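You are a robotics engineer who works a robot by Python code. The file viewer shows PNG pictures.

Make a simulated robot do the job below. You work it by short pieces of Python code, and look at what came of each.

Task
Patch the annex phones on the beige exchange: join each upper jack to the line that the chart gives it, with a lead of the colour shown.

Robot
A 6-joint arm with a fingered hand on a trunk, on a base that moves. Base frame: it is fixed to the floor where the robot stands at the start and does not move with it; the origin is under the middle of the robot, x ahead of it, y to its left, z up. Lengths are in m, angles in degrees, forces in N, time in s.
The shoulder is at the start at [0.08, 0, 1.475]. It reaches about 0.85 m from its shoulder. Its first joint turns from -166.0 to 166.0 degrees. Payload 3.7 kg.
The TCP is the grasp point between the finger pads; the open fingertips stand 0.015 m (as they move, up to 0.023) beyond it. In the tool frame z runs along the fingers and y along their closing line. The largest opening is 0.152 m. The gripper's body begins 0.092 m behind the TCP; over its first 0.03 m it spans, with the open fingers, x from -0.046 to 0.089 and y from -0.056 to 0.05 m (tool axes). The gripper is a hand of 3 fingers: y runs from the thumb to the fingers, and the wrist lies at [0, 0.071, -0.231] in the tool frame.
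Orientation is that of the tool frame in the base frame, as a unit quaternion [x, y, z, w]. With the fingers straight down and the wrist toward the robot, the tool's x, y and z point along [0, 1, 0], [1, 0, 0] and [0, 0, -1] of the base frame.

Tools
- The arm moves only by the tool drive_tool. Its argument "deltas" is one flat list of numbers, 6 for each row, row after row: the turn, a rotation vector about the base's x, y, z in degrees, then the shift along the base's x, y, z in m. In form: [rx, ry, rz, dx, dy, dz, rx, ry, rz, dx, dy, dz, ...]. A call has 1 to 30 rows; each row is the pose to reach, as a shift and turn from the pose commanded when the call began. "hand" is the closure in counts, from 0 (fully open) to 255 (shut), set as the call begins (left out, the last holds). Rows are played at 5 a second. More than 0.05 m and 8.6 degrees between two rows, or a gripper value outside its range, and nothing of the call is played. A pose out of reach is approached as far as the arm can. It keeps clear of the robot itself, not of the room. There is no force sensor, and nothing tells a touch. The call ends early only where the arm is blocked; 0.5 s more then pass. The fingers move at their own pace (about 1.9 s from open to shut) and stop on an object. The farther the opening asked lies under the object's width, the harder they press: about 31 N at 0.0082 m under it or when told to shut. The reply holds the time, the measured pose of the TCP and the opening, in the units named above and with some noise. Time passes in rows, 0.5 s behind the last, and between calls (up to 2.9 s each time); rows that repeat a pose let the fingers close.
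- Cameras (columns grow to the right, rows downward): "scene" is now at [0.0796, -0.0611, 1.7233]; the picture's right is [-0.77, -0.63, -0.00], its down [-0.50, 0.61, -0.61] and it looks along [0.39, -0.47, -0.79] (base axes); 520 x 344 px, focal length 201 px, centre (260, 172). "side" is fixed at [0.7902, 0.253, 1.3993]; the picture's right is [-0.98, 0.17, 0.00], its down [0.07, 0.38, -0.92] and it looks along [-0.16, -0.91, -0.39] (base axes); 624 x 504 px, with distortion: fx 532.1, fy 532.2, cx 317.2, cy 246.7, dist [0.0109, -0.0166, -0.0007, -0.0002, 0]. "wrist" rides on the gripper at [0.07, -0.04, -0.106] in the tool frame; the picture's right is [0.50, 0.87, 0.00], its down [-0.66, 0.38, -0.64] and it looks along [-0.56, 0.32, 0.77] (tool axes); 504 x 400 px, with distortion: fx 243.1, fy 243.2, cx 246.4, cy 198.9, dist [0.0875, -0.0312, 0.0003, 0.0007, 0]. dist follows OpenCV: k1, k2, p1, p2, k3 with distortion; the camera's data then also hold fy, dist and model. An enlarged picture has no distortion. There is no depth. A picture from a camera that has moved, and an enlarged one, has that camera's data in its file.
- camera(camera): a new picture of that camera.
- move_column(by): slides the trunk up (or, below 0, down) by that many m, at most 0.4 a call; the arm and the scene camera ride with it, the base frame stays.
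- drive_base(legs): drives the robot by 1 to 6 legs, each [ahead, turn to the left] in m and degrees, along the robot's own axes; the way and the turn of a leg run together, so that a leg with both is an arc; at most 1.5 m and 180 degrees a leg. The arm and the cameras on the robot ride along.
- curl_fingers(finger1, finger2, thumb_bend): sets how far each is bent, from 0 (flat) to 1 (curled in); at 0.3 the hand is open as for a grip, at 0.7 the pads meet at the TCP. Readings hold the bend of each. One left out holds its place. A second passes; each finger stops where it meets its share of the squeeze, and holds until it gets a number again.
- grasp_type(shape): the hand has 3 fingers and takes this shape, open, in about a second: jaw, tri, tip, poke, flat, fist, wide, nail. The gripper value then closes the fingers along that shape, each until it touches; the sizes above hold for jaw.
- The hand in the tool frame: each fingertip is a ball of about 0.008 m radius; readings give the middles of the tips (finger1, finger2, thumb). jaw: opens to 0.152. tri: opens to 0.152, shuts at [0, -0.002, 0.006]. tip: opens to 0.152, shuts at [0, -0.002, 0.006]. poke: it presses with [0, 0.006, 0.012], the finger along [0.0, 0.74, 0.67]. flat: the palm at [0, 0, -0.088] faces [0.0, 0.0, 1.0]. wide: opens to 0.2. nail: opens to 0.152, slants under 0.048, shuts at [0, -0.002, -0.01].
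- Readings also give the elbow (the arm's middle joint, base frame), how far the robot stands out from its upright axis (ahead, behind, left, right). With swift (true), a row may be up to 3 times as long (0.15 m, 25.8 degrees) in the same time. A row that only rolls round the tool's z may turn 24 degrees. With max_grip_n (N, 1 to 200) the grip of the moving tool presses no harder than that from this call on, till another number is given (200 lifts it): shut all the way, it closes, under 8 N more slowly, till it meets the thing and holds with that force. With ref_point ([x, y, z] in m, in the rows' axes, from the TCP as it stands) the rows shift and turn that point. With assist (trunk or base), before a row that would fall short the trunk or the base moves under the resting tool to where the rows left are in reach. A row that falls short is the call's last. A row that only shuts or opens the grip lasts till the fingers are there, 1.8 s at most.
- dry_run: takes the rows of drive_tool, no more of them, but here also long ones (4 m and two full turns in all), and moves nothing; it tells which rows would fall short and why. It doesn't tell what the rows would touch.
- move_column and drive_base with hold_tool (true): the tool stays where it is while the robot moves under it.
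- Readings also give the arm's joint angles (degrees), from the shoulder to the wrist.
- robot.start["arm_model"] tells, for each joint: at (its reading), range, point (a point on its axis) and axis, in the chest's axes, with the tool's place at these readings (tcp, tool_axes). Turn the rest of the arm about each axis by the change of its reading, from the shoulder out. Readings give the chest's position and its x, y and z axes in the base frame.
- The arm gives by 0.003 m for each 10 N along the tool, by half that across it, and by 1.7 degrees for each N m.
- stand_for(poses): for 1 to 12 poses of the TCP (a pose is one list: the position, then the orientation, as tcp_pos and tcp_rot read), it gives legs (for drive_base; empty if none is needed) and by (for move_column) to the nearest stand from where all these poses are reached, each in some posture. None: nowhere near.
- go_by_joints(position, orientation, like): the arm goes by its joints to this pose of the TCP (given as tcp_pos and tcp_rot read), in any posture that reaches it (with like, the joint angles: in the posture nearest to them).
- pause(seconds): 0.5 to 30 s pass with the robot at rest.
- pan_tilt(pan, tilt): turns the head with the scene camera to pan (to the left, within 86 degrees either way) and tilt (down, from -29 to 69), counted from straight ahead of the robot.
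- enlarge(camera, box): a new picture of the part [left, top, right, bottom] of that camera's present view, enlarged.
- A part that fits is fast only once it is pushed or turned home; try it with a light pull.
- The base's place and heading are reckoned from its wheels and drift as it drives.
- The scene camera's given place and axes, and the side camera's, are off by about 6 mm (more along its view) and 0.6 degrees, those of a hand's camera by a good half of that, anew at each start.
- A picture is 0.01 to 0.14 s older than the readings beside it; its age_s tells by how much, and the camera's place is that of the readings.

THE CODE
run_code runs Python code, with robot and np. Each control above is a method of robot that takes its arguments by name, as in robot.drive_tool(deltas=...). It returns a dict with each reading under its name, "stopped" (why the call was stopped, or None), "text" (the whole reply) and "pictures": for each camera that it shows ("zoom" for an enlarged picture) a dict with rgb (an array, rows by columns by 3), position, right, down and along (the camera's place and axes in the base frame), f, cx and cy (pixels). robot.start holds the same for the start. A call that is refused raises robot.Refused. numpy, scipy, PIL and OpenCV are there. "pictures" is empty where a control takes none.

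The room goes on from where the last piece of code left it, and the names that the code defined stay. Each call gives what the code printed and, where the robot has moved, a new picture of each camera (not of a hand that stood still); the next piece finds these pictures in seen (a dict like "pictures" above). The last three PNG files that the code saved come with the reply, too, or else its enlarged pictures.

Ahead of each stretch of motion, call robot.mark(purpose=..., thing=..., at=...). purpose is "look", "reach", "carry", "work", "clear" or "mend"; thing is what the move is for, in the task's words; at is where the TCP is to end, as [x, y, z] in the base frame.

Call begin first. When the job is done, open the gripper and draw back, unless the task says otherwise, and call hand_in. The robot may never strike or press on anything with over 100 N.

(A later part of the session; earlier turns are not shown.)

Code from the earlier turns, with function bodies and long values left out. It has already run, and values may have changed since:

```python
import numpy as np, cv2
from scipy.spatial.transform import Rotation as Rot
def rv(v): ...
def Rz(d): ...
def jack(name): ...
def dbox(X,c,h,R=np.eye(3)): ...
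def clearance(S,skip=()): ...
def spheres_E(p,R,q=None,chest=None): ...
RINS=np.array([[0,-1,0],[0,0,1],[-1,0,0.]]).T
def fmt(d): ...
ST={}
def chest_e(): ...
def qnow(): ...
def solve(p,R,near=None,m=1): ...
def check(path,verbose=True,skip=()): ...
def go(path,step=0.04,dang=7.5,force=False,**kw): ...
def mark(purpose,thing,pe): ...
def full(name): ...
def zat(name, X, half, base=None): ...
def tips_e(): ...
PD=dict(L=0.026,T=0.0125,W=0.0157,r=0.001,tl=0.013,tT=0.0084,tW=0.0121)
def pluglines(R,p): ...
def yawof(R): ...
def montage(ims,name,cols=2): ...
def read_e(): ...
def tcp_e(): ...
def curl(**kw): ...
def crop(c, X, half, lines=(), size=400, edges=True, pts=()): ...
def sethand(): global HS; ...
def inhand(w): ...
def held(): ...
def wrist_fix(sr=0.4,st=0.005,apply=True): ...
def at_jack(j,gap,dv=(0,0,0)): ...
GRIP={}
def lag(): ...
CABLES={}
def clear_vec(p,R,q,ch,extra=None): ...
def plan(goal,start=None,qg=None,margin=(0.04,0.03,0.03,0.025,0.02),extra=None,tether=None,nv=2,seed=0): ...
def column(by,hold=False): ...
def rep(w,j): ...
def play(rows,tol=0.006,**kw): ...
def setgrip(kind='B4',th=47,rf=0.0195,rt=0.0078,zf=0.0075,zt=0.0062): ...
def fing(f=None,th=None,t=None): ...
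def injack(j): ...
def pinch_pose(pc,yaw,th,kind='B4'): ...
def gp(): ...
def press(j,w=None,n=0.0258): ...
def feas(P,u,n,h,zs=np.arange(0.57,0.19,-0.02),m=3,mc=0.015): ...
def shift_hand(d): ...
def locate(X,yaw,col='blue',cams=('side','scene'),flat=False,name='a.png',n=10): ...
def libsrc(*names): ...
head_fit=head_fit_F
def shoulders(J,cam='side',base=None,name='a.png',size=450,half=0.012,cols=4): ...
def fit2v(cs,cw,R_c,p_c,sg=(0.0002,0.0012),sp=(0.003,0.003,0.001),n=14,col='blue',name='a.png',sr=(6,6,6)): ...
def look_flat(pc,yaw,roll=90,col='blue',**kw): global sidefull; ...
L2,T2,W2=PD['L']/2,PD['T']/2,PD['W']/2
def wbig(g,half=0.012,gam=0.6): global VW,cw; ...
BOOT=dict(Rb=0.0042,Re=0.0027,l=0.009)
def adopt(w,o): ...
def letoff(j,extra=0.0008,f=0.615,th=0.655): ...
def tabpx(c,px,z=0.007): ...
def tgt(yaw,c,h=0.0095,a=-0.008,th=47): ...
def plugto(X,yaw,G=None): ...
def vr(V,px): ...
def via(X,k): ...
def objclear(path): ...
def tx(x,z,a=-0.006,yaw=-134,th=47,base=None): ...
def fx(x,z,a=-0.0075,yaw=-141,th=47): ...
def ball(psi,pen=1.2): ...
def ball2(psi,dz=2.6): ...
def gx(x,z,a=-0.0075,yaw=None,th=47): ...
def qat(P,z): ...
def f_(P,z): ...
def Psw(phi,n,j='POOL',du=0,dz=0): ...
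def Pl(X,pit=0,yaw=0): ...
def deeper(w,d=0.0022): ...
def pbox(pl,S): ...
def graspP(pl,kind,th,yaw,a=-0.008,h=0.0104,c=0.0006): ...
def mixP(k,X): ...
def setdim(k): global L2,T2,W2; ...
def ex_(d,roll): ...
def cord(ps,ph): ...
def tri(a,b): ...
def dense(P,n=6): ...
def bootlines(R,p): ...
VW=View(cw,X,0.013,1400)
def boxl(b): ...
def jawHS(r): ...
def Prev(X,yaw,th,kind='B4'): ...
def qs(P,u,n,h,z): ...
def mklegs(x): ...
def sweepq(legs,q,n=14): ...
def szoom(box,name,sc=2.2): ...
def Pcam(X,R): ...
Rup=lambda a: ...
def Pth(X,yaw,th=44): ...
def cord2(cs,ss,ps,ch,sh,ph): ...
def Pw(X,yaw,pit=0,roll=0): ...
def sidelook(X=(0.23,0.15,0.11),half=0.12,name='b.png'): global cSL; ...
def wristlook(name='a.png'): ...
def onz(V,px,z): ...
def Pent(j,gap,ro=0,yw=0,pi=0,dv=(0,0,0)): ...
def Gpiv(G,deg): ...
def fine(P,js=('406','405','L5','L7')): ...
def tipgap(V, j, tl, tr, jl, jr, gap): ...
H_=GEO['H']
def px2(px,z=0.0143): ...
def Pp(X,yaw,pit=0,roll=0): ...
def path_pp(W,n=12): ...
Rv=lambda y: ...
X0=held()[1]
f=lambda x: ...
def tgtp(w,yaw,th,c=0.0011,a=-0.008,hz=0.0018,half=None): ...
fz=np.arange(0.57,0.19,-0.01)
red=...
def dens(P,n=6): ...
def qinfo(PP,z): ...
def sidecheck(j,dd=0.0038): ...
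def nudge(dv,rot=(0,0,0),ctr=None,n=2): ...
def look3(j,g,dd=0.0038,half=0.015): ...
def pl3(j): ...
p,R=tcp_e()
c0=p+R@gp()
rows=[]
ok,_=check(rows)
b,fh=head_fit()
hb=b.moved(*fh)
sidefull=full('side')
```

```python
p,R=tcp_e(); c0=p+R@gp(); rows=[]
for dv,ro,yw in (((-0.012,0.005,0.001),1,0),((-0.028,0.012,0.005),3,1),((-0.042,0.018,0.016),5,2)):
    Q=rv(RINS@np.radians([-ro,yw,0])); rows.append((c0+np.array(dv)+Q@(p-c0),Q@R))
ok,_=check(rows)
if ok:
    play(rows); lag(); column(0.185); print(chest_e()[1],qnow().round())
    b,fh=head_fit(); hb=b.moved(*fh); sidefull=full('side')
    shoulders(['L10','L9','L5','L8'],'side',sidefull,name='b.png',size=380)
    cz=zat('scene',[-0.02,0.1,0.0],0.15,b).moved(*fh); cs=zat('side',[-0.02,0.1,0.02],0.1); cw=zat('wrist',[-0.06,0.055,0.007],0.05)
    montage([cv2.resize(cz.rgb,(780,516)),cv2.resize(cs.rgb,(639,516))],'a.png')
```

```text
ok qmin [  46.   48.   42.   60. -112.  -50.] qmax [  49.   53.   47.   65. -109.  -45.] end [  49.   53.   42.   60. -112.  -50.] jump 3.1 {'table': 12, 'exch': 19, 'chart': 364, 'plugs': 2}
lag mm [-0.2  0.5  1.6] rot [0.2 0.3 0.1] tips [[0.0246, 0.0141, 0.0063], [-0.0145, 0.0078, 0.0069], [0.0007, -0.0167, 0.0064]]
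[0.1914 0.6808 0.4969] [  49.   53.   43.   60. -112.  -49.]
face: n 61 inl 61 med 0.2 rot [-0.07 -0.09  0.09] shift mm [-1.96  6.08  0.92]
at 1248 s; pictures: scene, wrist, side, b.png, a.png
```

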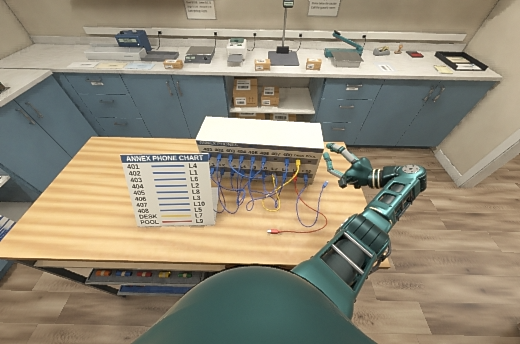

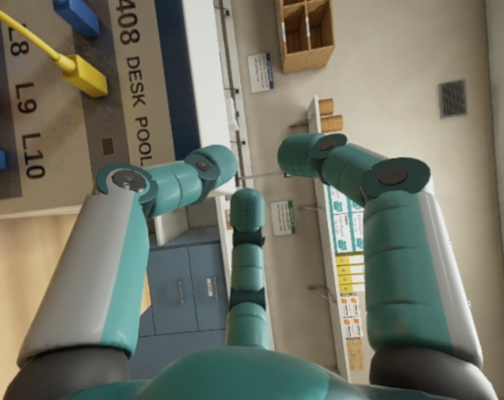

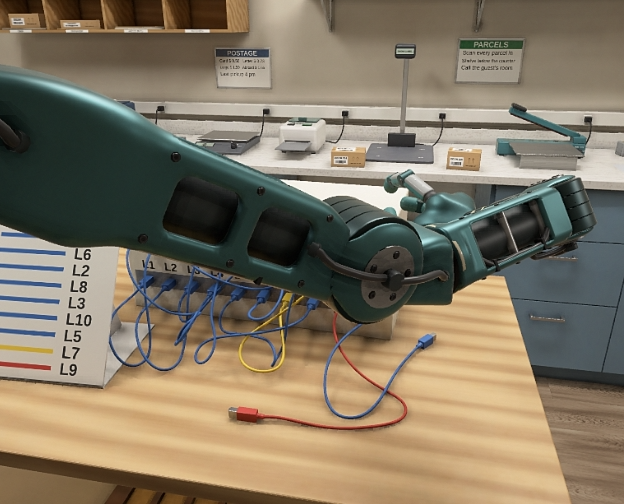

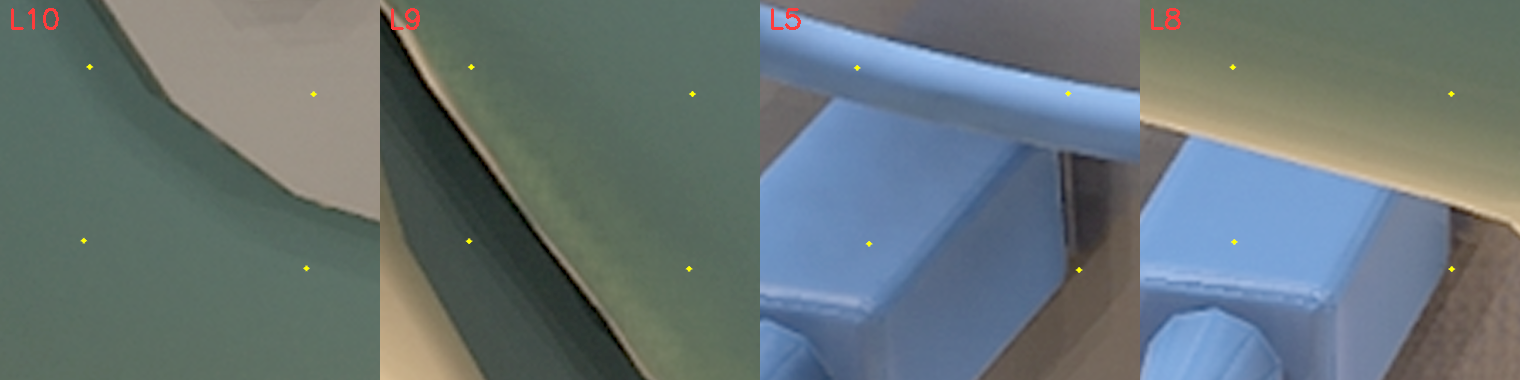

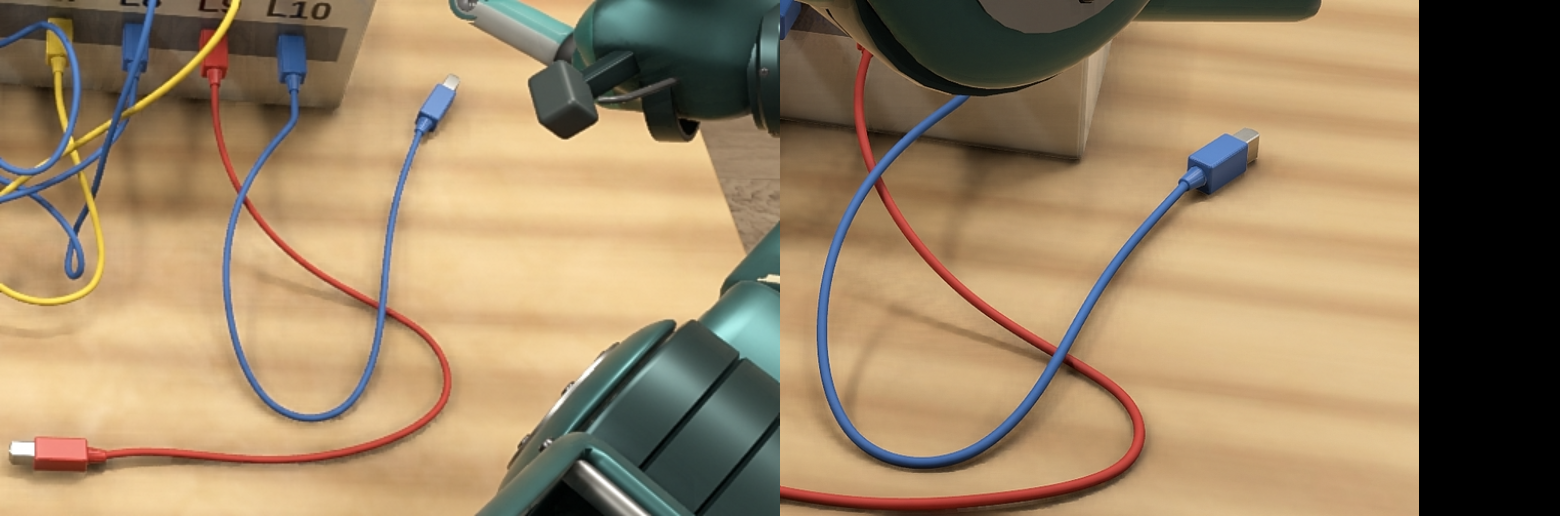

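```python
XH2=tabpx(sidefull,(427,341),0.007); print(XH2)
wa=locate(XH2,245,flat=False,name='a.png',n=8); wb=locate(XH2,245,flat=True,name='b.png',n=8)
```

```text
[-0.0608 -0.0031  0.007 ]
score 136.6 med 0.71 [-0.0587  0.0005  0.0078] yaw -121.6 tilt [ 1.3  0.2 -0. ] off [[0.0, -0.1, -0.2], [-1.0, 2.6, 0.5]]
score 98.7 med 0.92 [-0.0591 -0.0038  0.0059] yaw -121.9 tilt [90.8 -0.2  0.2] off [[0.0, -0.0, 0.1], [-0.6, 0.5, 0.5]]
at 1248 s; pictures: a.png, b.png
```

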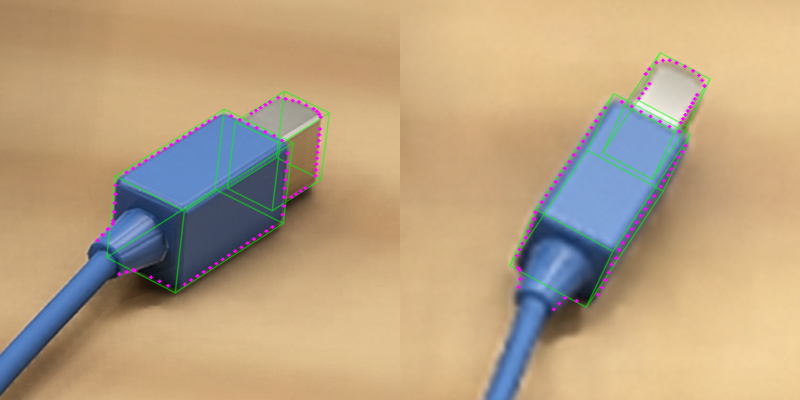

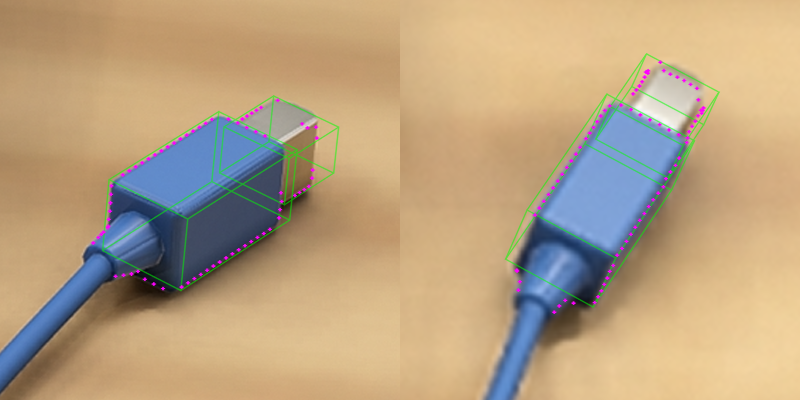

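```python
wH2=wa; Rc,tc=chest_e(); hh=yawof(Rc); yp=yawof(wH2[0])%360; setgrip('B4',48)
print(ST['r']['bend'],ST['r']['fingertips'])
for y in (232,238,245,252):
    Rt=pinch_pose([0,0,0],y,48)[1]; f1=np.array(ST['r']['fingertips'][0]); Rp=Rz(yp)
    P=(wH2[1]*[1,1,0]+Rp@[-0.003,0.0155,0.0115]-Rt@f1,Rt); S=spheres_E(*P,None,chest_e())
    Pk=pinch_pose(wH2[1]*[1,1,0]+Rp@[-0.008,-0.0134,0.0098],y,48)
    print(y,'push start',feas(P,tc[0],tc[1],hh,fz),fmt(clearance(S)),'thumb',((P[0]+Rt@ST['r']['fingertips'][2]-wH2[1]*[1,1,0])@Rp*1e3).round(1),'pick',feas(Pk,tc[0],tc[1],hh,fz),fmt(clearance(spheres_E(*Pk,None,chest_e()))))
Gs=ST['G']; ST['G']=(GRIP['G'][0]@rv([np.pi/2,0,0]),GRIP['G'][1]+GRIP['G'][0]@[0.008,0,-0.0035])
for gap in (0.03,0.002,-0.0095):
    for sg in (1,):
        P=Pw(jack('407')+[0,gap+L2+PD['tl'],0],270); print(gap,feas(P,tc[0],tc[1],hh,fz),fmt(clearance(spheres_E(*P,None,chest_e()))),P[1][:,2].round(2))
ST['G']=Gs
```

```text
[0.6, 0.66, 0.66] [[0.0246, 0.0141, 0.0063], [-0.0145, 0.0078, 0.0069], [0.0007, -0.0167, 0.0064]]
232 push start 29-51 {'table': -1, 'exch': 3, 'chart': 349, 'plugs': 21} thumb [ -8.5 -22.8   7. ] pick 30-52 {'table': -3, 'exch': 12, 'chart': 352, 'plugs': 25}
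238 push start 27-52 {'table': -1, 'exch': 7, 'chart': 359, 'plugs': 25} thumb [ -4.4 -23.2   7. ] pick 28-53 {'table': -3, 'exch': 17, 'chart': 361, 'plugs': 29}
245 push start 27-53 {'table': -1, 'exch': 11, 'chart': 372, 'plugs': 30} thumb [  0.3 -23.1   7. ] pick 29-54 {'table': -3, 'exch': 22, 'chart': 373, 'plugs': 34}
252 push start 27-53 {'table': -1, 'exch': 15, 'chart': 386, 'plugs': 34} thumb [  5.  -22.4   7. ] pick 29-55 {'table': -3, 'exch': 26, 'chart': 386, 'plugs': 37}
0.03 50-57 {'table': 142, 'exch': 43, 'chart': 179, 'plugs': 26} [ 0.05 -0.74 -0.67]
0.002 49-57 {'table': 142, 'exch': 15, 'chart': 183, 'plugs': 7} [ 0.05 -0.74 -0.67]
-0.0095 48-57 {'table': 142, 'exch': 3, 'chart': 186, 'plugs': 0} [ 0.05 -0.74 -0.67]
at 1248 s; pictures: none, as the robot has not moved
```

```python
yH=239; Rt=pinch_pose([0,0,0],yH,48)[1]; f1o=np.array([0.0258,0.0148,0.0063])
Ph=(wH2[1]*[1,1,0]+Rp@[-0.008,0.0165,0.040]-Rt@f1o,Rt)
CABLES['H']=dens([[0.042,0.04,0.0625],[0.05,0.07,0.058],[0.065,0.11,0.04],[0.06,0.17,0.015],[0.04,0.22,0.003],[0.0,0.21,0.003],[-0.015,0.14,0.008],[-0.03,0.06,0.003]]); CABLES['R']=dens(red)
path=plan(Ph); ok,_=check(path)
if ok:
    mark('reach',ST['what'],Ph[0]-[0,0,0.028]); curl(finger1=0.595,finger2=0.668,thumb_bend=0.695); sethand(); go(path); lag()
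    w,off=look_flat(wH2[1],yp,roll=0)
```

```text
plan len 0.25 clear(table,exch,chart,plugs,cables) [ 28.   9. 293.  23.  34.] mid [ 61.  37. 346.  68.  79.] tcp lo [-0.09  0.01  0.05] hi [-0.01  0.05  0.26]
ok qmin [  23.   41.   44.  -29. -114.  -49.] qmax [ 49.  54.  58.  60. -82. -22.] end [ 23.  41.  52. -29. -82. -22.] jump 1.5 {'table': 28, 'exch': 10, 'chart': 293, 'plugs': 23}
ok qmin [  23.   41.   43.  -29. -114.  -49.] qmax [ 49.  54.  58.  60. -82. -22.] end [ 23.  41.  52. -29. -82. -22.] jump 1.5 {'table': 32, 'exch': 9, 'chart': 293, 'plugs': 22}
lag mm [-0.8  0.4  0.6] rot [-0.1  0.1 -0.1] tips [[0.0248, 0.015, 0.0062], [-0.0145, 0.0078, 0.0069], [-0.0001, -0.0102, 0.0058]]
score 72.5 [-0.0586 -0.0014  0.0067] yaw -121.8 tilt [ 0. -0.  0.] off [[0.0, -0.0, 0.0], [-0.1, 1.4, 1.5]]
tips (a,t,z) [[-10.3, 14.0, 42.1], [7.6, -18.1, 57.9], [-8.4, -21.3, 41.5]]
at 1252 s; pictures: scene, wrist, side, a.png
```

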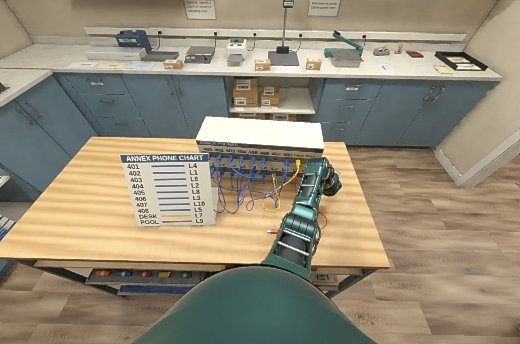

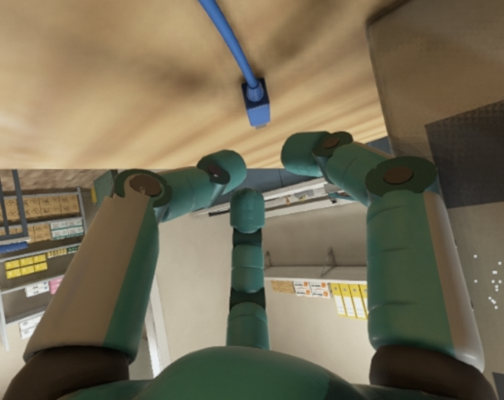

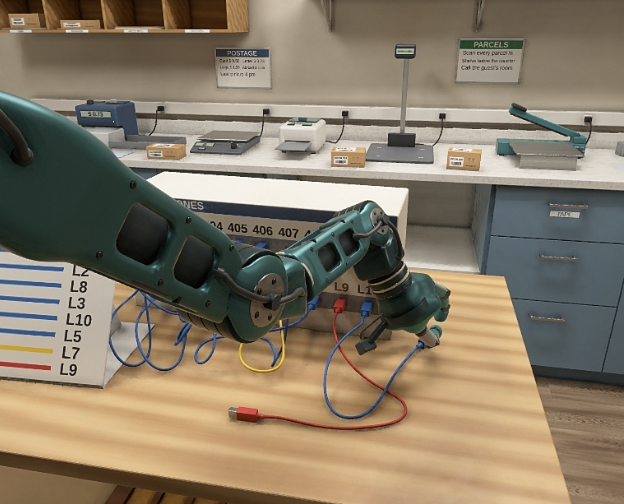

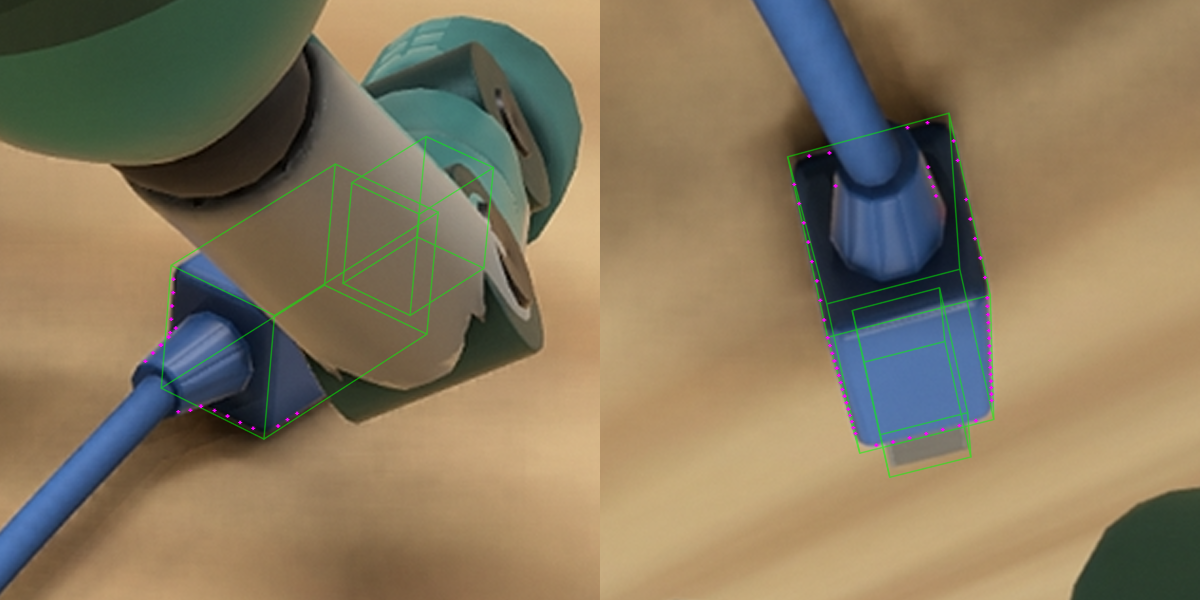

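```python
shift_hand(off); wH2=w; Rp=Rz(yawof(w[0])); f1t=np.array(ST['r']['fingertips'][0]); base0=w[1]*[1,1,0]+[0,0,w[1][2]-0.00715]*np.array([0,0,0.5])
F1=lambda t,z,a=-4.0:(base0+Rp@np.array([a,t,z])*1e-3-Rt@f1t,Rt)
rows=[F1(16.2,34,-6),F1(17,22),F1(17,13.5),F1(16,11.5),F1(13.7,11.6),F1(11.3,14.2),F1(9,16.3),F1(6.5,17.8),F1(4,19),F1(1.8,19.8),F1(0,20.3)]
ok,_=check(rows)
if ok:
    mark('work',ST['what']+': tip its plug flat',rows[-1][0]); play(rows); lag()
    Xf=w[1]*[1,1,0]+Rp@[0,-0.0134,0.00625]; cw=zat('wrist',Xf,0.035); cs=zat('side',Xf,0.035); ST['lastE']=[]; Rf=Rp@rv([np.pi/2,0,0])
    montage([crop(cs,Xf,0.03,pluglines(Rf,Xf),size=600),crop(cw,Xf,0.028,pluglines(Rf,Xf),size=600)],'a.png')
```

```text
ok qmin [ 23.  43.  37. -30. -79. -20.] qmax [ 25.  45.  47. -29. -73. -17.] end [ 25.  43.  43. -29. -75. -20.] jump 5.4 {'table': 3, 'exch': 5, 'chart': 293, 'plugs': 23}
lag mm [ 1.2 -1.8  0.5] rot [ 0.2  0.1 -0. ] tips [[0.0263, 0.0154, 0.0058], [-0.0145, 0.0078, 0.0069], [-0.0001, -0.0102, 0.0058]]
at 1255 s; pictures: scene, wrist, side, a.png
```

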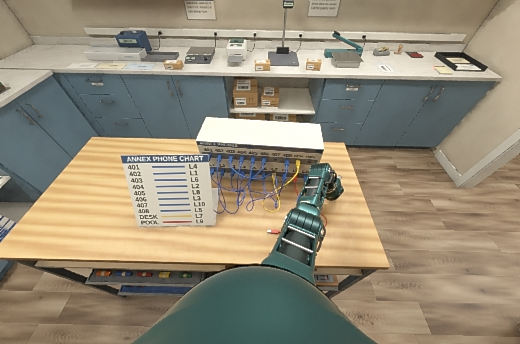

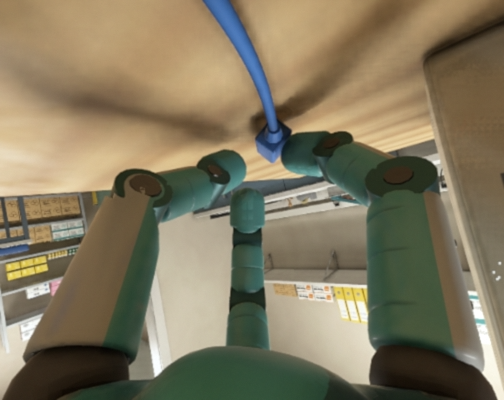

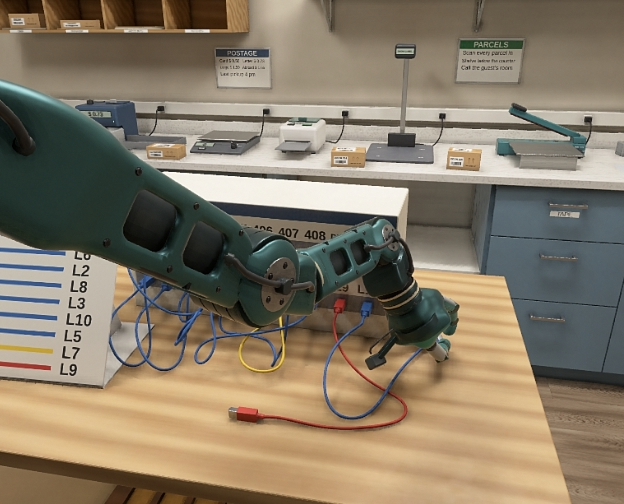

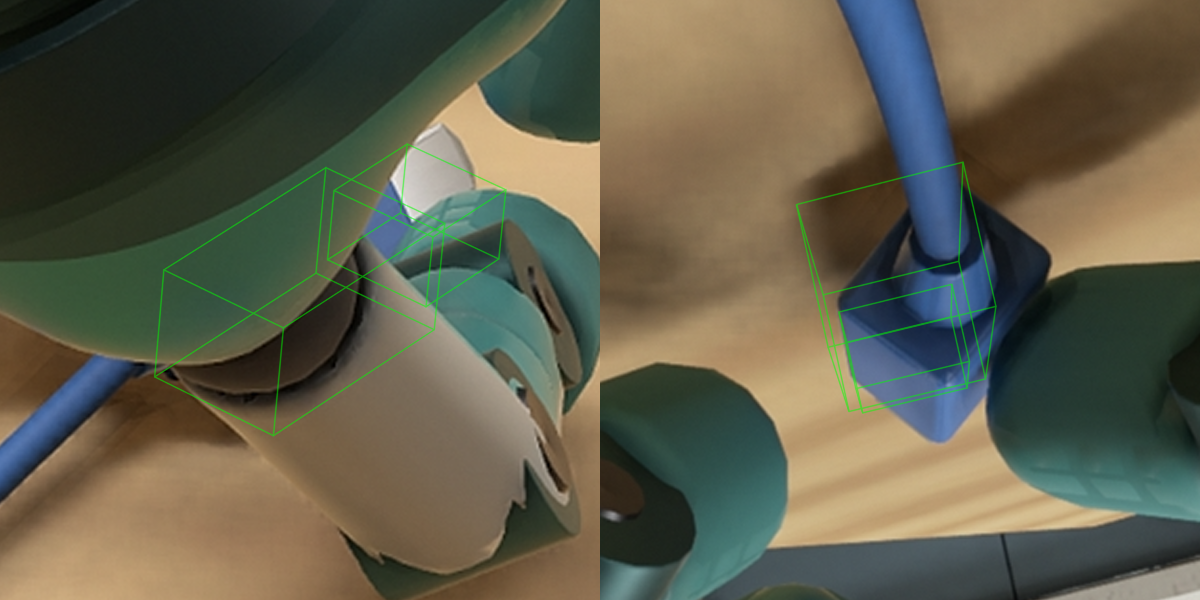

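```python
rows=[F1(-2.5,20.8),F1(-5,21.0),F1(-7.5,21.0),F1(-10,20.8),F1(-11.5,20.6),F1(-11.5,23),F1(-9,28,-5),F1(-3,32,-7),F1(2,33,-9)]
ok,_=check(rows)
if ok:
    play(rows); lag(); cw=zat('wrist',Xf,0.035); cs=zat('side',Xf,0.035); ST['lastE']=[]
    montage([crop(cs,Xf,0.03,pluglines(Rf,Xf),size=600),crop(cw,Xf,0.028,pluglines(Rf,Xf),size=600)],'a.png')
```

```text
ok qmin [ 25.  41.  42. -29. -78. -22.] qmax [ 27.  43.  48. -29. -74. -20.] end [ 25.  41.  48. -29. -78. -22.] jump 2.0 {'table': 12, 'exch': 21, 'chart': 301, 'plugs': 33}
lag mm [1.5 0.8 1. ] rot [ 0.2  0.1 -0. ] tips [[0.0263, 0.0154, 0.0058], [-0.0145, 0.0078, 0.0069], [-0.0001, -0.0102, 0.0058]]
at 1257 s; pictures: scene, wrist, side, a.png
```

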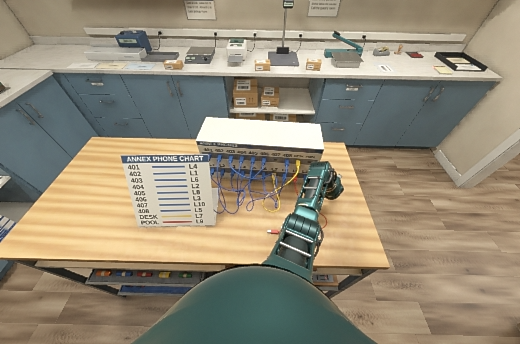

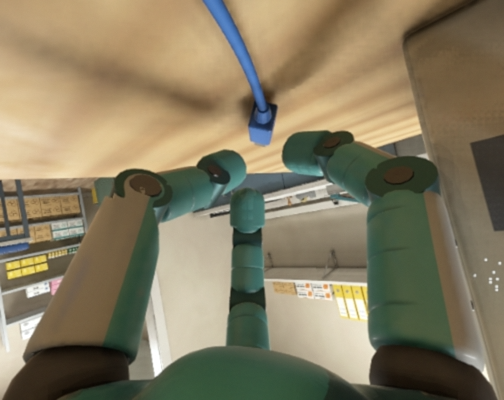

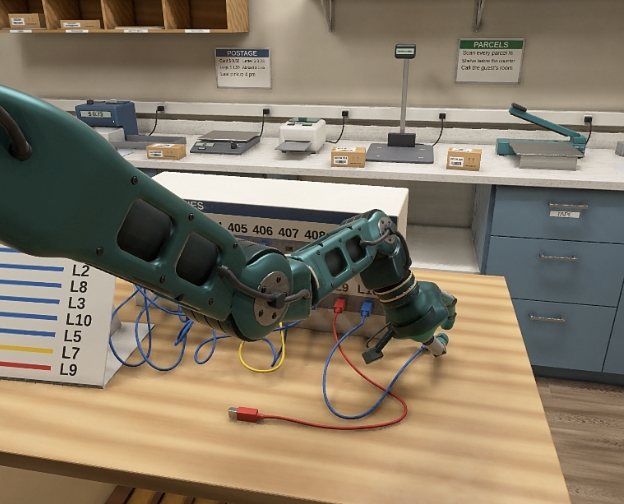

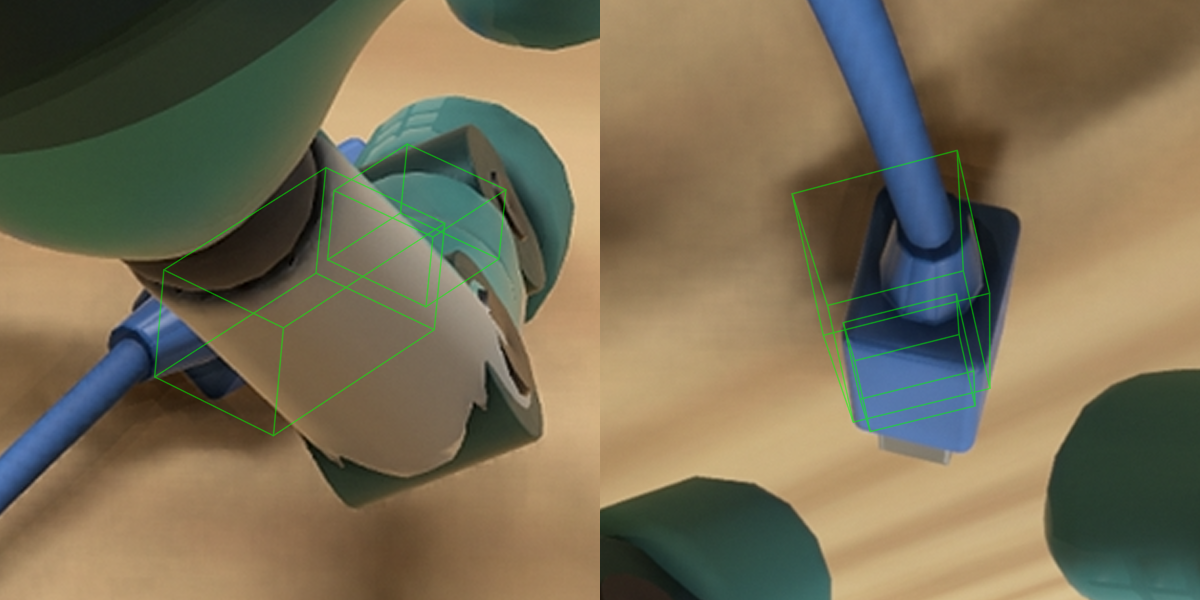

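```python
X0=w[1]*[1,1,0]+Rp@[0,-0.0045,0.0092]; w3,off3=fit2v(zat('side',X0,0.03),zat('wrist',X0,0.035),Rp@rv([np.radians(27),0,0]),X0,sr=(8,4,5),sp=(0.002,0.003,0.001))
th_=np.array(ST['r']['fingertips'][2]); print(ST['r']['fingertips'])
for y in (239,248,256,264):
    Ry=pinch_pose([0,0,0],y,48)[1]; out=[]
    for t,z in ((-21,13),(-4,19),(2,20.5)):
        P=(base0+Rp@np.array([-4,t,z])*1e-3-Ry@th_,Ry); c_=clear_vec(*P,solve(*P),chest_e()); out.append((c_[[0,1,3,4]]*1e3).round().tolist())
    Pk=(base0+Rp@np.array([-8,12-15.5,9.8])*1e-3-Ry@th_,Ry); c_=clear_vec(*Pk,solve(*Pk),chest_e()); print(y,out,'pick',(c_[[0,1,3,4]]*1e3).round(),solve(*Pk).round())
```

```text
Traceback (most recent call last):
  File "code858", line 1, in <module>
    X0=w[1]*[1,1,0]+Rp@[0,-0.0045,0.0092]; w3,off3=fit2v(zat('side',X0,0.03),zat('wrist',X0,0.035),Rp@rv([np.radians(27),0,0]),X0,sr=(8,4,5),sp=(0.002,0.003,0.001))
                                                   ~~~~~^^^^^^^^^^^^^^^^^^^^^^^^^^^^^^^^^^^^^^^^^^^^^^^^^^^^^^^^^^^^^^^^^^^^^^^^^^^^^^^^^^^^^^^^^^^^^^^^^^^^^^^^^^^^
  File "code390", line 4, in fit2v
    o=fit3([cs,cw],Rz(rng.normal()*4*(k>0))@R_c@rv([np.radians(rng.normal()*4*(k>0)),0,0]),np.array(p_c)+rng.normal(size=3)*[0.0015,0.0015,0.0003]*(k>0),list(sg),col,sp,sr,searches=(0.004,0.002,0.001,0.0008))
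  File "code228", line 12, in fit3
    sol=least_squares(res,x,loss=loss,x_scale=np.minimum(pri,np.r_[[0.02]*3,[0.001]*(m-3)])); x=sol.x
  File "code228", line 8, in res
    R,p=pose(x); return np.r_[np.concatenate([((mv(k,x).proj(q@R.T+p)-uv)*nn).sum(1)/np.maximum(0.5,pp*0.00012)/wt for k,(q,N,uv,nn,pp,wt) in Ed]),x/pri]
                              ~~~~~~~~~~~~~~^^^^^^^^^^^^^^^^^^^^^^^^^^^^^^^^^^^^^^^^^^^^^^^^^^^^^^^^^^^^^^^^^^^^^^^^^^^^^^^^^^^^^^^^^^^^^^^^^^^^^^
ValueError: need at least one array to concatenate
at 1257 s; pictures: 5485_zoom.png, 5487_zoom.png
```

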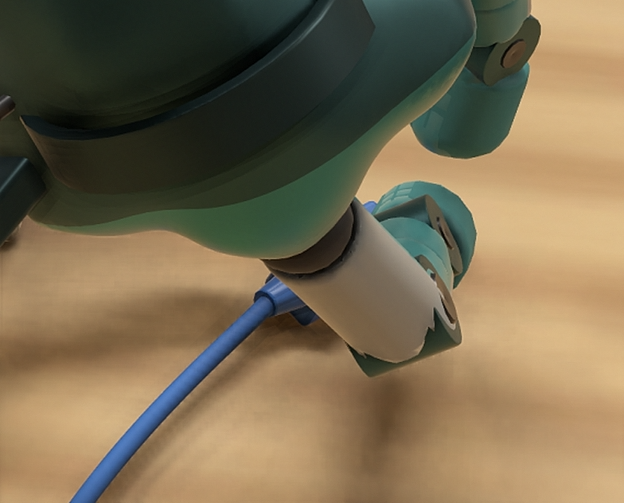

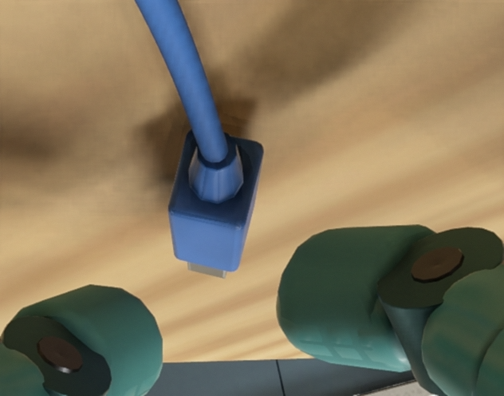

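```python
th_=np.array(ST['r']['fingertips'][2]); print(ST['r']['fingertips'])
for y in (239,246,254):
    Ry=pinch_pose([0,0,0],y,48)[1]; out=[]
    for t,z in ((-29,13),(-20,11.6),(-10.4,19),(-4,20.7)):
        P=(base0+Rp@np.array([-3,t,z])*1e-3-Ry@th_,Ry); c_=clear_vec(*P,solve(*P),chest_e()); out.append((c_[[0,1,3,4]]*1e3).round().tolist())
    Pk=(base0+Rp@np.array([-8,7-16.5,9.8])*1e-3-Ry@th_,Ry); c_=clear_vec(*Pk,solve(*Pk),chest_e()); print(y,out,'pick',(c_[[0,1,3,4]]*1e3).round(),solve(*Pk).round())
P=(base0+Rp@np.array([-3,-10.4,19])*1e-3-Rt@th_,Rt); S=spheres_E(*P,None,chest_e()); d=dbox(S[:,:3],np.array([0.247,-0.0785,H_/2]),np.array([0.247,0.0785,H_/2]))-S[:,3]; print(S[d.argmin()].round(3),d.min())
```

```text
[[0.0263, 0.0154, 0.0058], [-0.0145, 0.0078, 0.0069], [-0.0001, -0.0102, 0.0058]]
239 [[5.0, 15.0, 33.0, 21.0], [3.0, 7.0, 25.0, 19.0], [11.0, -1.0, 17.0, 20.0], [12.0, -6.0, 11.0, 17.0]] pick [ 2. -1. 14. 10.] [ 22.  45.  37. -30. -73. -15.]
246 [[5.0, 22.0, 36.0, 14.0], [3.0, 13.0, 28.0, 16.0], [11.0, 3.0, 19.0, 25.0], [12.0, -3.0, 13.0, 24.0]] pick [ 2.  4. 17. 16.] [ 24.  42.  43. -28. -71. -25.]
254 [[5.0, 27.0, 39.0, 14.0], [3.0, 18.0, 32.0, 11.0], [11.0, 9.0, 22.0, 20.0], [12.0, 2.0, 16.0, 23.0]] pick [ 2.  8. 22. 11.] [ 26.  40.  47. -25. -68. -35.]
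[-0.002  0.009  0.041  0.01 ] -0.0013281707087983048
at 1257 s; pictures: none, as the robot has not moved
```

```python
def TH(t,z,a=-2.0,y=254):
    Ry=pinch_pose([0,0,0],y,48)[1]; return (base0+Rp@np.array([a,t,z])*1e-3-Ry@th_,Ry)
rows=[TH(-32,29,-5,246),TH(-30,21,-3,252),TH(-29,13.5),TH(-26.5,12.2),TH(-23.5,11.8),TH(-20.3,11.7),TH(-17.8,14.2),TH(-15.5,16.3),TH(-13,17.8),TH(-10.4,19),TH(-8,19.9),TH(-6.3,20.4),TH(-7,25,-4),TH(-9,32,-8)]
ok,_=check(rows)
if ok:
    play(rows); lag(); Xf=base0+Rp@[0.002,0.007,0.00625]; cw=zat('wrist',Xf,0.035); cs=zat('side',Xf,0.035); ST['lastE']=[]
    montage([crop(cs,Xf,0.03,pluglines(Rf,Xf),size=600),crop(cw,Xf,0.028,pluglines(Rf,Xf),size=600)],'a.png')
```

```text
ok qmin [ 26.  39.  45. -27. -75. -38.] qmax [ 29.  41.  54. -24. -67. -30.] end [ 26.  39.  54. -24. -73. -38.] jump 8.1 {'table': 3, 'exch': 4, 'chart': 306, 'plugs': 17}
lag mm [ 0.7 -0.2  0. ] rot [ 0.2  0.4 -0.3] tips [[0.0263, 0.0154, 0.0058], [-0.0145, 0.0078, 0.0069], [-0.0001, -0.0102, 0.0058]]
at 1261 s; pictures: scene, wrist, side, a.png
```

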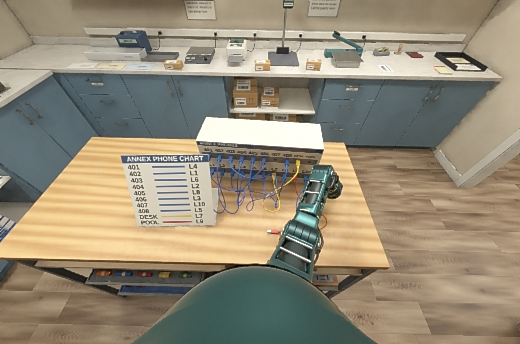

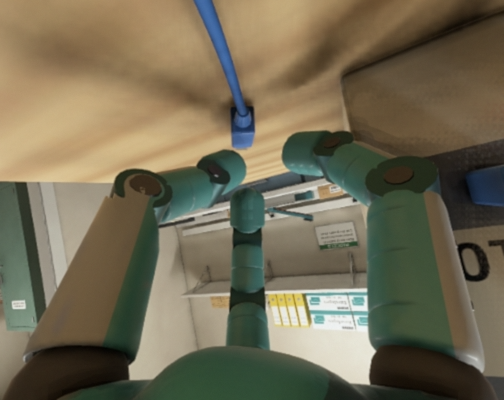

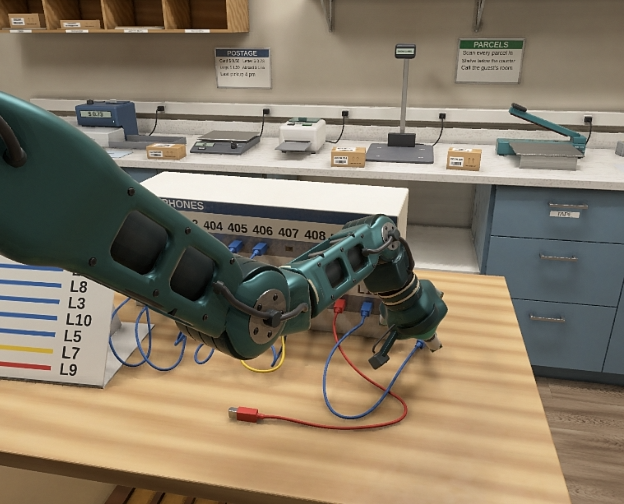

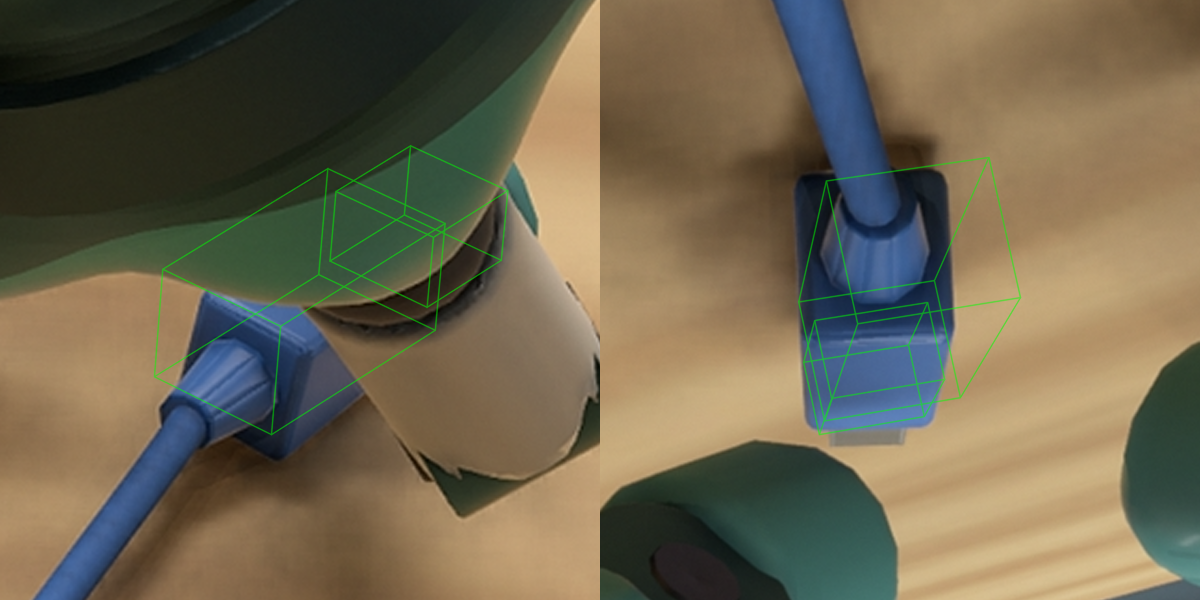

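```python
X0=base0+Rp@[0.000,0.003,0.008]
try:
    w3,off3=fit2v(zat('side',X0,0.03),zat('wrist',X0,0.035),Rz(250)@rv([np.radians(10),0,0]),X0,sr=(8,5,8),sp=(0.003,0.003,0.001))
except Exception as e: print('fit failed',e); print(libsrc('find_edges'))
Gs=ST['G']; ST['G']=(GRIP['G'][0],GRIP['G'][1]+GRIP['G'][0]@[0.008,0,-0.0033])
for gap in (0.03,0.015,0.002,-0.0095):
    P=at_jack('POOL',gap); print(gap,feas(P,tc[0],tc[1],hh,fz),fmt(clearance(spheres_E(*P,None,chest_e()))))
ST['G']=Gs
print('top at POOL',[(y,feas(pinch_pose(jack('POOL')+[0,0.028,0.001],y,48),tc[0],tc[1],hh,fz)) for y in (264,267,270)])
```

```text
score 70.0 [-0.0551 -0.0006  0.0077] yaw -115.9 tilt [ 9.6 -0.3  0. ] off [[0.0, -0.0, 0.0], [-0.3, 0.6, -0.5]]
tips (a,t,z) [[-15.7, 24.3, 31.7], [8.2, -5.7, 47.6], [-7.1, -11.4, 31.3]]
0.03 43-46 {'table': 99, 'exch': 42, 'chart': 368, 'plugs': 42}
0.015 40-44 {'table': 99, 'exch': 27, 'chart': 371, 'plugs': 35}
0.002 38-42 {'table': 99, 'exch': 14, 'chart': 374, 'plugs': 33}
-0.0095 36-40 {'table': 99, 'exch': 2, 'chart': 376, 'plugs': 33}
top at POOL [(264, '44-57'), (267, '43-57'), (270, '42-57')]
at 1261 s; pictures: a.png
```

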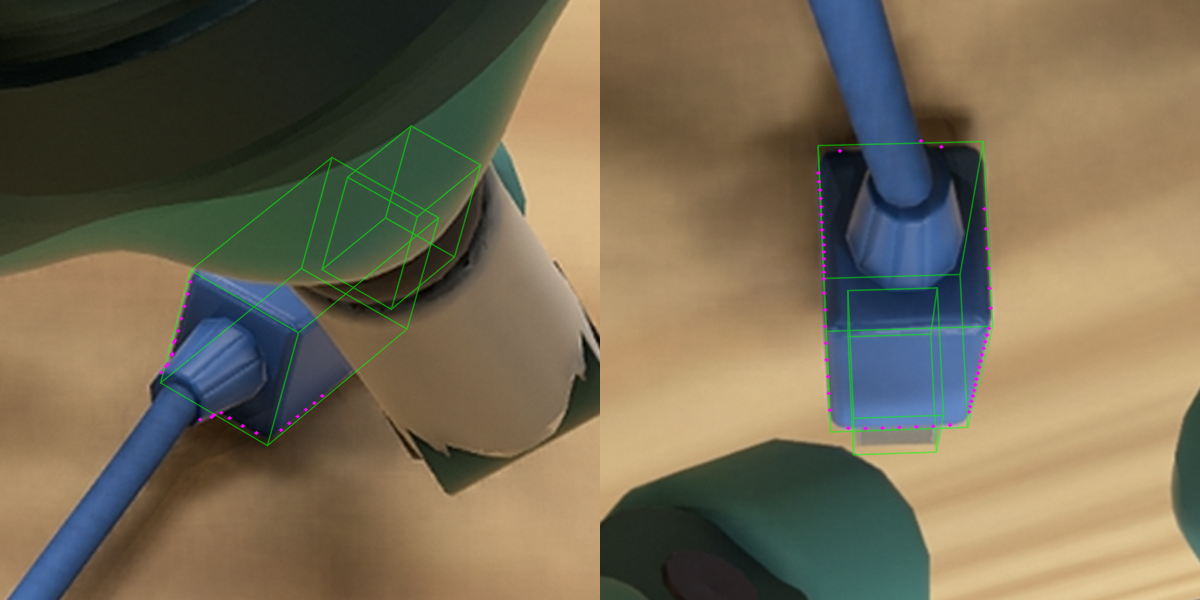

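```python
shift_hand(off3); yH=245.5; Rq=Rz(yawof(w3[0])); Ry=pinch_pose([0,0,0],yH,50)[1]; b3=w3[1]*[1,1,0]
T3=lambda t,z,a=-8.0:(b3+Rq@np.array([a,t,z])*1e-3-Ry@th_,Ry)
p,R=tcp_e(); Pm=T3(-16,27); rows=[(Pm[0],rv(0.6*Rot.from_matrix(Ry@R.T).as_rotvec())@R),T3(-18,20),T3(-18,13),T3(-17,10.8),T3(-14.4,10.6)]
ok,_=check(rows)
if ok:
    mark('reach',ST['what'],rows[-1][0]); play(rows); lag(); fing(f=0.74,th=0.695); T=np.array(ST['r']['fingertips']); ap=1e3*np.linalg.norm(T[0]-T[2]); print(ST['r']['bend'],T.tolist(),round(ap,1))
    mid=tips_e()[[0,2]].mean(0); pc=b3+[0,0,0.00715]; inhand((Rz(yH),pc+Rq[:,1]*((mid-pc)@Rq[:,1])))
    if 23.3<ap<25.2:
        mark('carry',ST['what']+': rest it in POOL to change grip',at_jack('POOL',0.002)[0])
        p,R=tcp_e(); play([(p+[-0.002,0.003,0.012],R),(p+[-0.006,0.012,0.035],R)]); lag()
        g=held(); w2,off2=fit2v(zat('side',g[1],0.03),zat('wrist',g[1],0.03),g[0],g[1],sr=(8,8,8),sp=(0.0015,0.002,0.002))
```

```text
ok qmin [ 24.  39.  47. -29. -74. -31.] qmax [ 25.  39.  52. -27. -71. -24.] end [ 24.  39.  47. -29. -71. -24.] jump 6.4 {'table': 2, 'exch': 7, 'chart': 294, 'plugs': 19}
lag mm [ 1.5 -0.4 -0.1] rot [ 0.2  0.3 -0.1] tips [[0.0263, 0.0154, 0.0058], [-0.0145, 0.0078, 0.0069], [-0.0001, -0.0102, 0.0058]]
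[0.65, 0.66, 0.68] [[0.0155, 0.0081, 0.0061], [-0.0145, 0.0078, 0.0069], [-0.0003, -0.0112, 0.0058]] 24.9
lag mm [ 0.4 -2.1 -1.3] rot [ 0.3  0.4 -0.2] tips [[0.0146, 0.0091, 0.0083], [-0.0145, 0.0078, 0.0069], [0.0001, -0.0099, 0.0064]]
score 35.1 [-0.0632  0.0115  0.0424] yaw -122.0 tilt [ 1.5 -0.7  0. ] off [[-0.0, 0.0, -0.0], [0.8, -0.5, 0.1]]
tips (a,t,z) [[-7.9, 11.9, 47.1], [7.5, -7.4, 62.6], [-7.0, -12.0, 45.4]]
at 1264 s; pictures: scene, wrist, side, a.png
```

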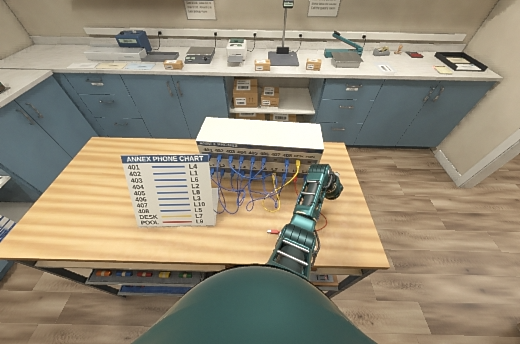

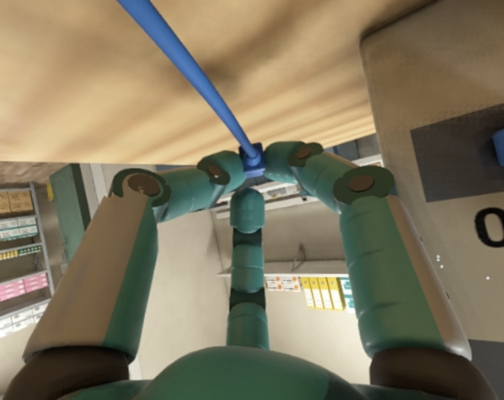

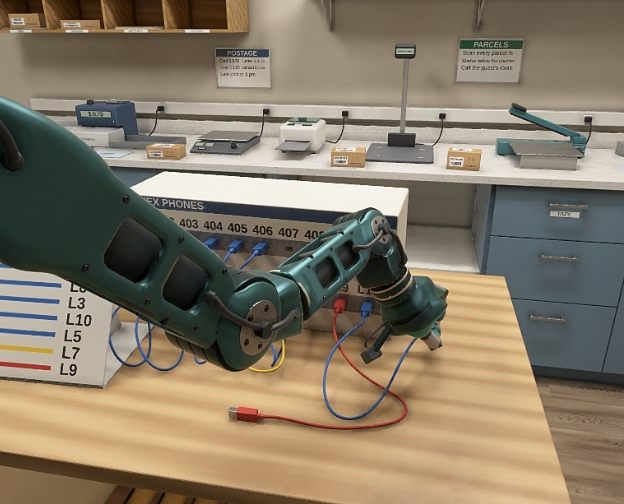

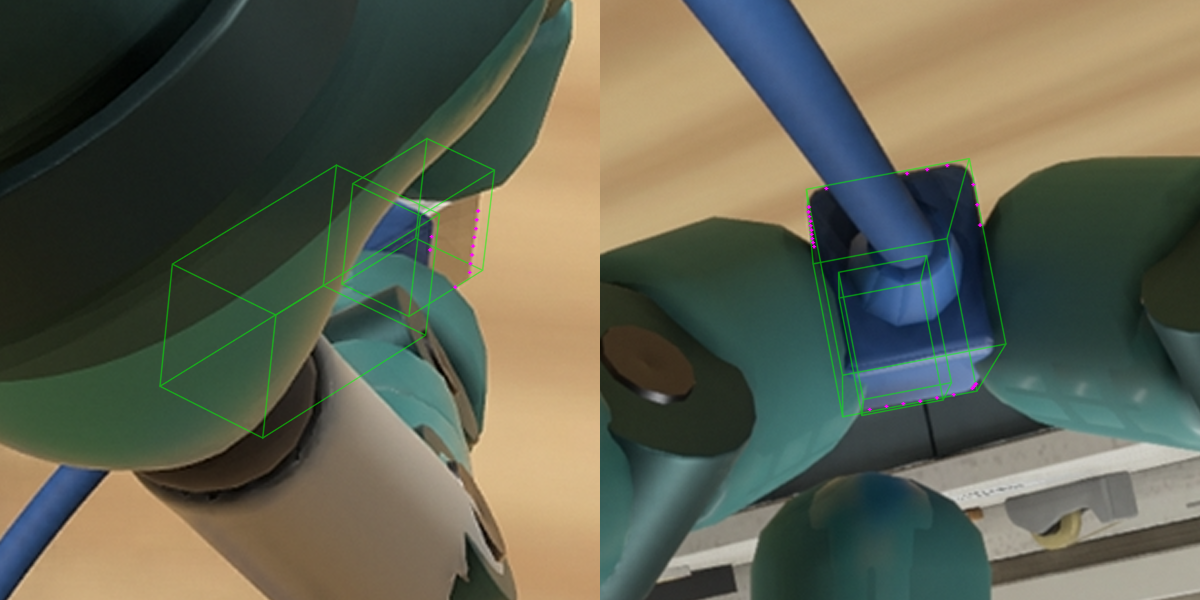

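```python
adopt((Rz(3.5)@w2[0],w2[1]),off2); CABLES.pop('H',None)
Rc,tc=chest_e(); D=tc[2]-0.40; Pg=Pent('POOL',0.013,0,-1,0); print(qinfo(Pg,0.40),qinfo(Pent('POOL',-0.0075,0,-1,0),0.40))
path=plan((Pg[0]+[0,0,D],Pg[1]),margin=(0.05,0.03,0.03,0.03,0.02)); ok,_=check(path)
if ok:
    go(path,step=0.03,dang=6); column(-D); lag(); wrist_fix(sr=0.5,st=0.004); g=held(); rep(g,'POOL'); print(chest_e()[1],qnow().round()); wbig(g,half=0.014)
    cs=zat('side',g[1],0.035); b,fh=head_fit(); cz=zat('scene',g[1],0.04,b).moved(*fh)
    print('pred base',[VW.proj(np.array([[-L2,BOOT['Rb']*np.cos(k*np.pi/5),BOOT['Rb']*np.sin(k*np.pi/5)]])@g[0].T+g[1])[0].round().tolist() for k in range(5)])
```

```text
[([47, 48, 47, 65, -109, -49], 107)] [([45, 53, 35, 64, -105, -54], 107)]
plan len 0.23 clear(table,exch,chart,plugs,cables) [ 37.  26. 301.  27.  42.] mid [ 68.  33. 342.  63.  85.] tcp lo [-0.07  0.02  0.06] hi [0.03 0.06 0.25]
ok qmin [  26.   36.   47.  -26. -110.  -49.] qmax [ 48.  48.  66.  65. -81. -31.] end [  47.   48.   47.   65. -109.  -49.] jump 1.8 {'table': 39, 'exch': 27, 'chart': 304, 'plugs': 30}
ok qmin [  26.   36.   47.  -26. -110.  -49.] qmax [ 48.  48.  66.  65. -81. -31.] end [  47.   48.   47.   65. -109.  -49.] jump 1.8 {'table': 39, 'exch': 27, 'chart': 304, 'plugs': 30}
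lag mm [-1.4  2.2  0.2] rot [ 0.2  0.2 -0.3] tips [[0.0155, 0.0094, 0.0085], [-0.0145, 0.0078, 0.0069], [0.0006, -0.009, 0.0059]]
face: n 9 inl 9 med 0.1 rot [ 0.23  0.19 -0.14] shift mm [-1.29  0.04  0.02]
   tip-jack [-1.7  12.99 -0.72] angles [-0.2 -1.1 -0.2]
[0.1915 0.6826 0.3983] [  47.   47.   48.   65. -109.  -48.]
face: n 52 inl 52 med 0.17 rot [-0.05 -0.08  0.09] shift mm [-1.54  5.04  1.48]
pred base [[917.0, 552.0], [899.0, 697.0], [799.0, 805.0], [656.0, 834.0], [523.0, 773.0]]
at 1270 s; pictures: scene, wrist, side, a.png
```

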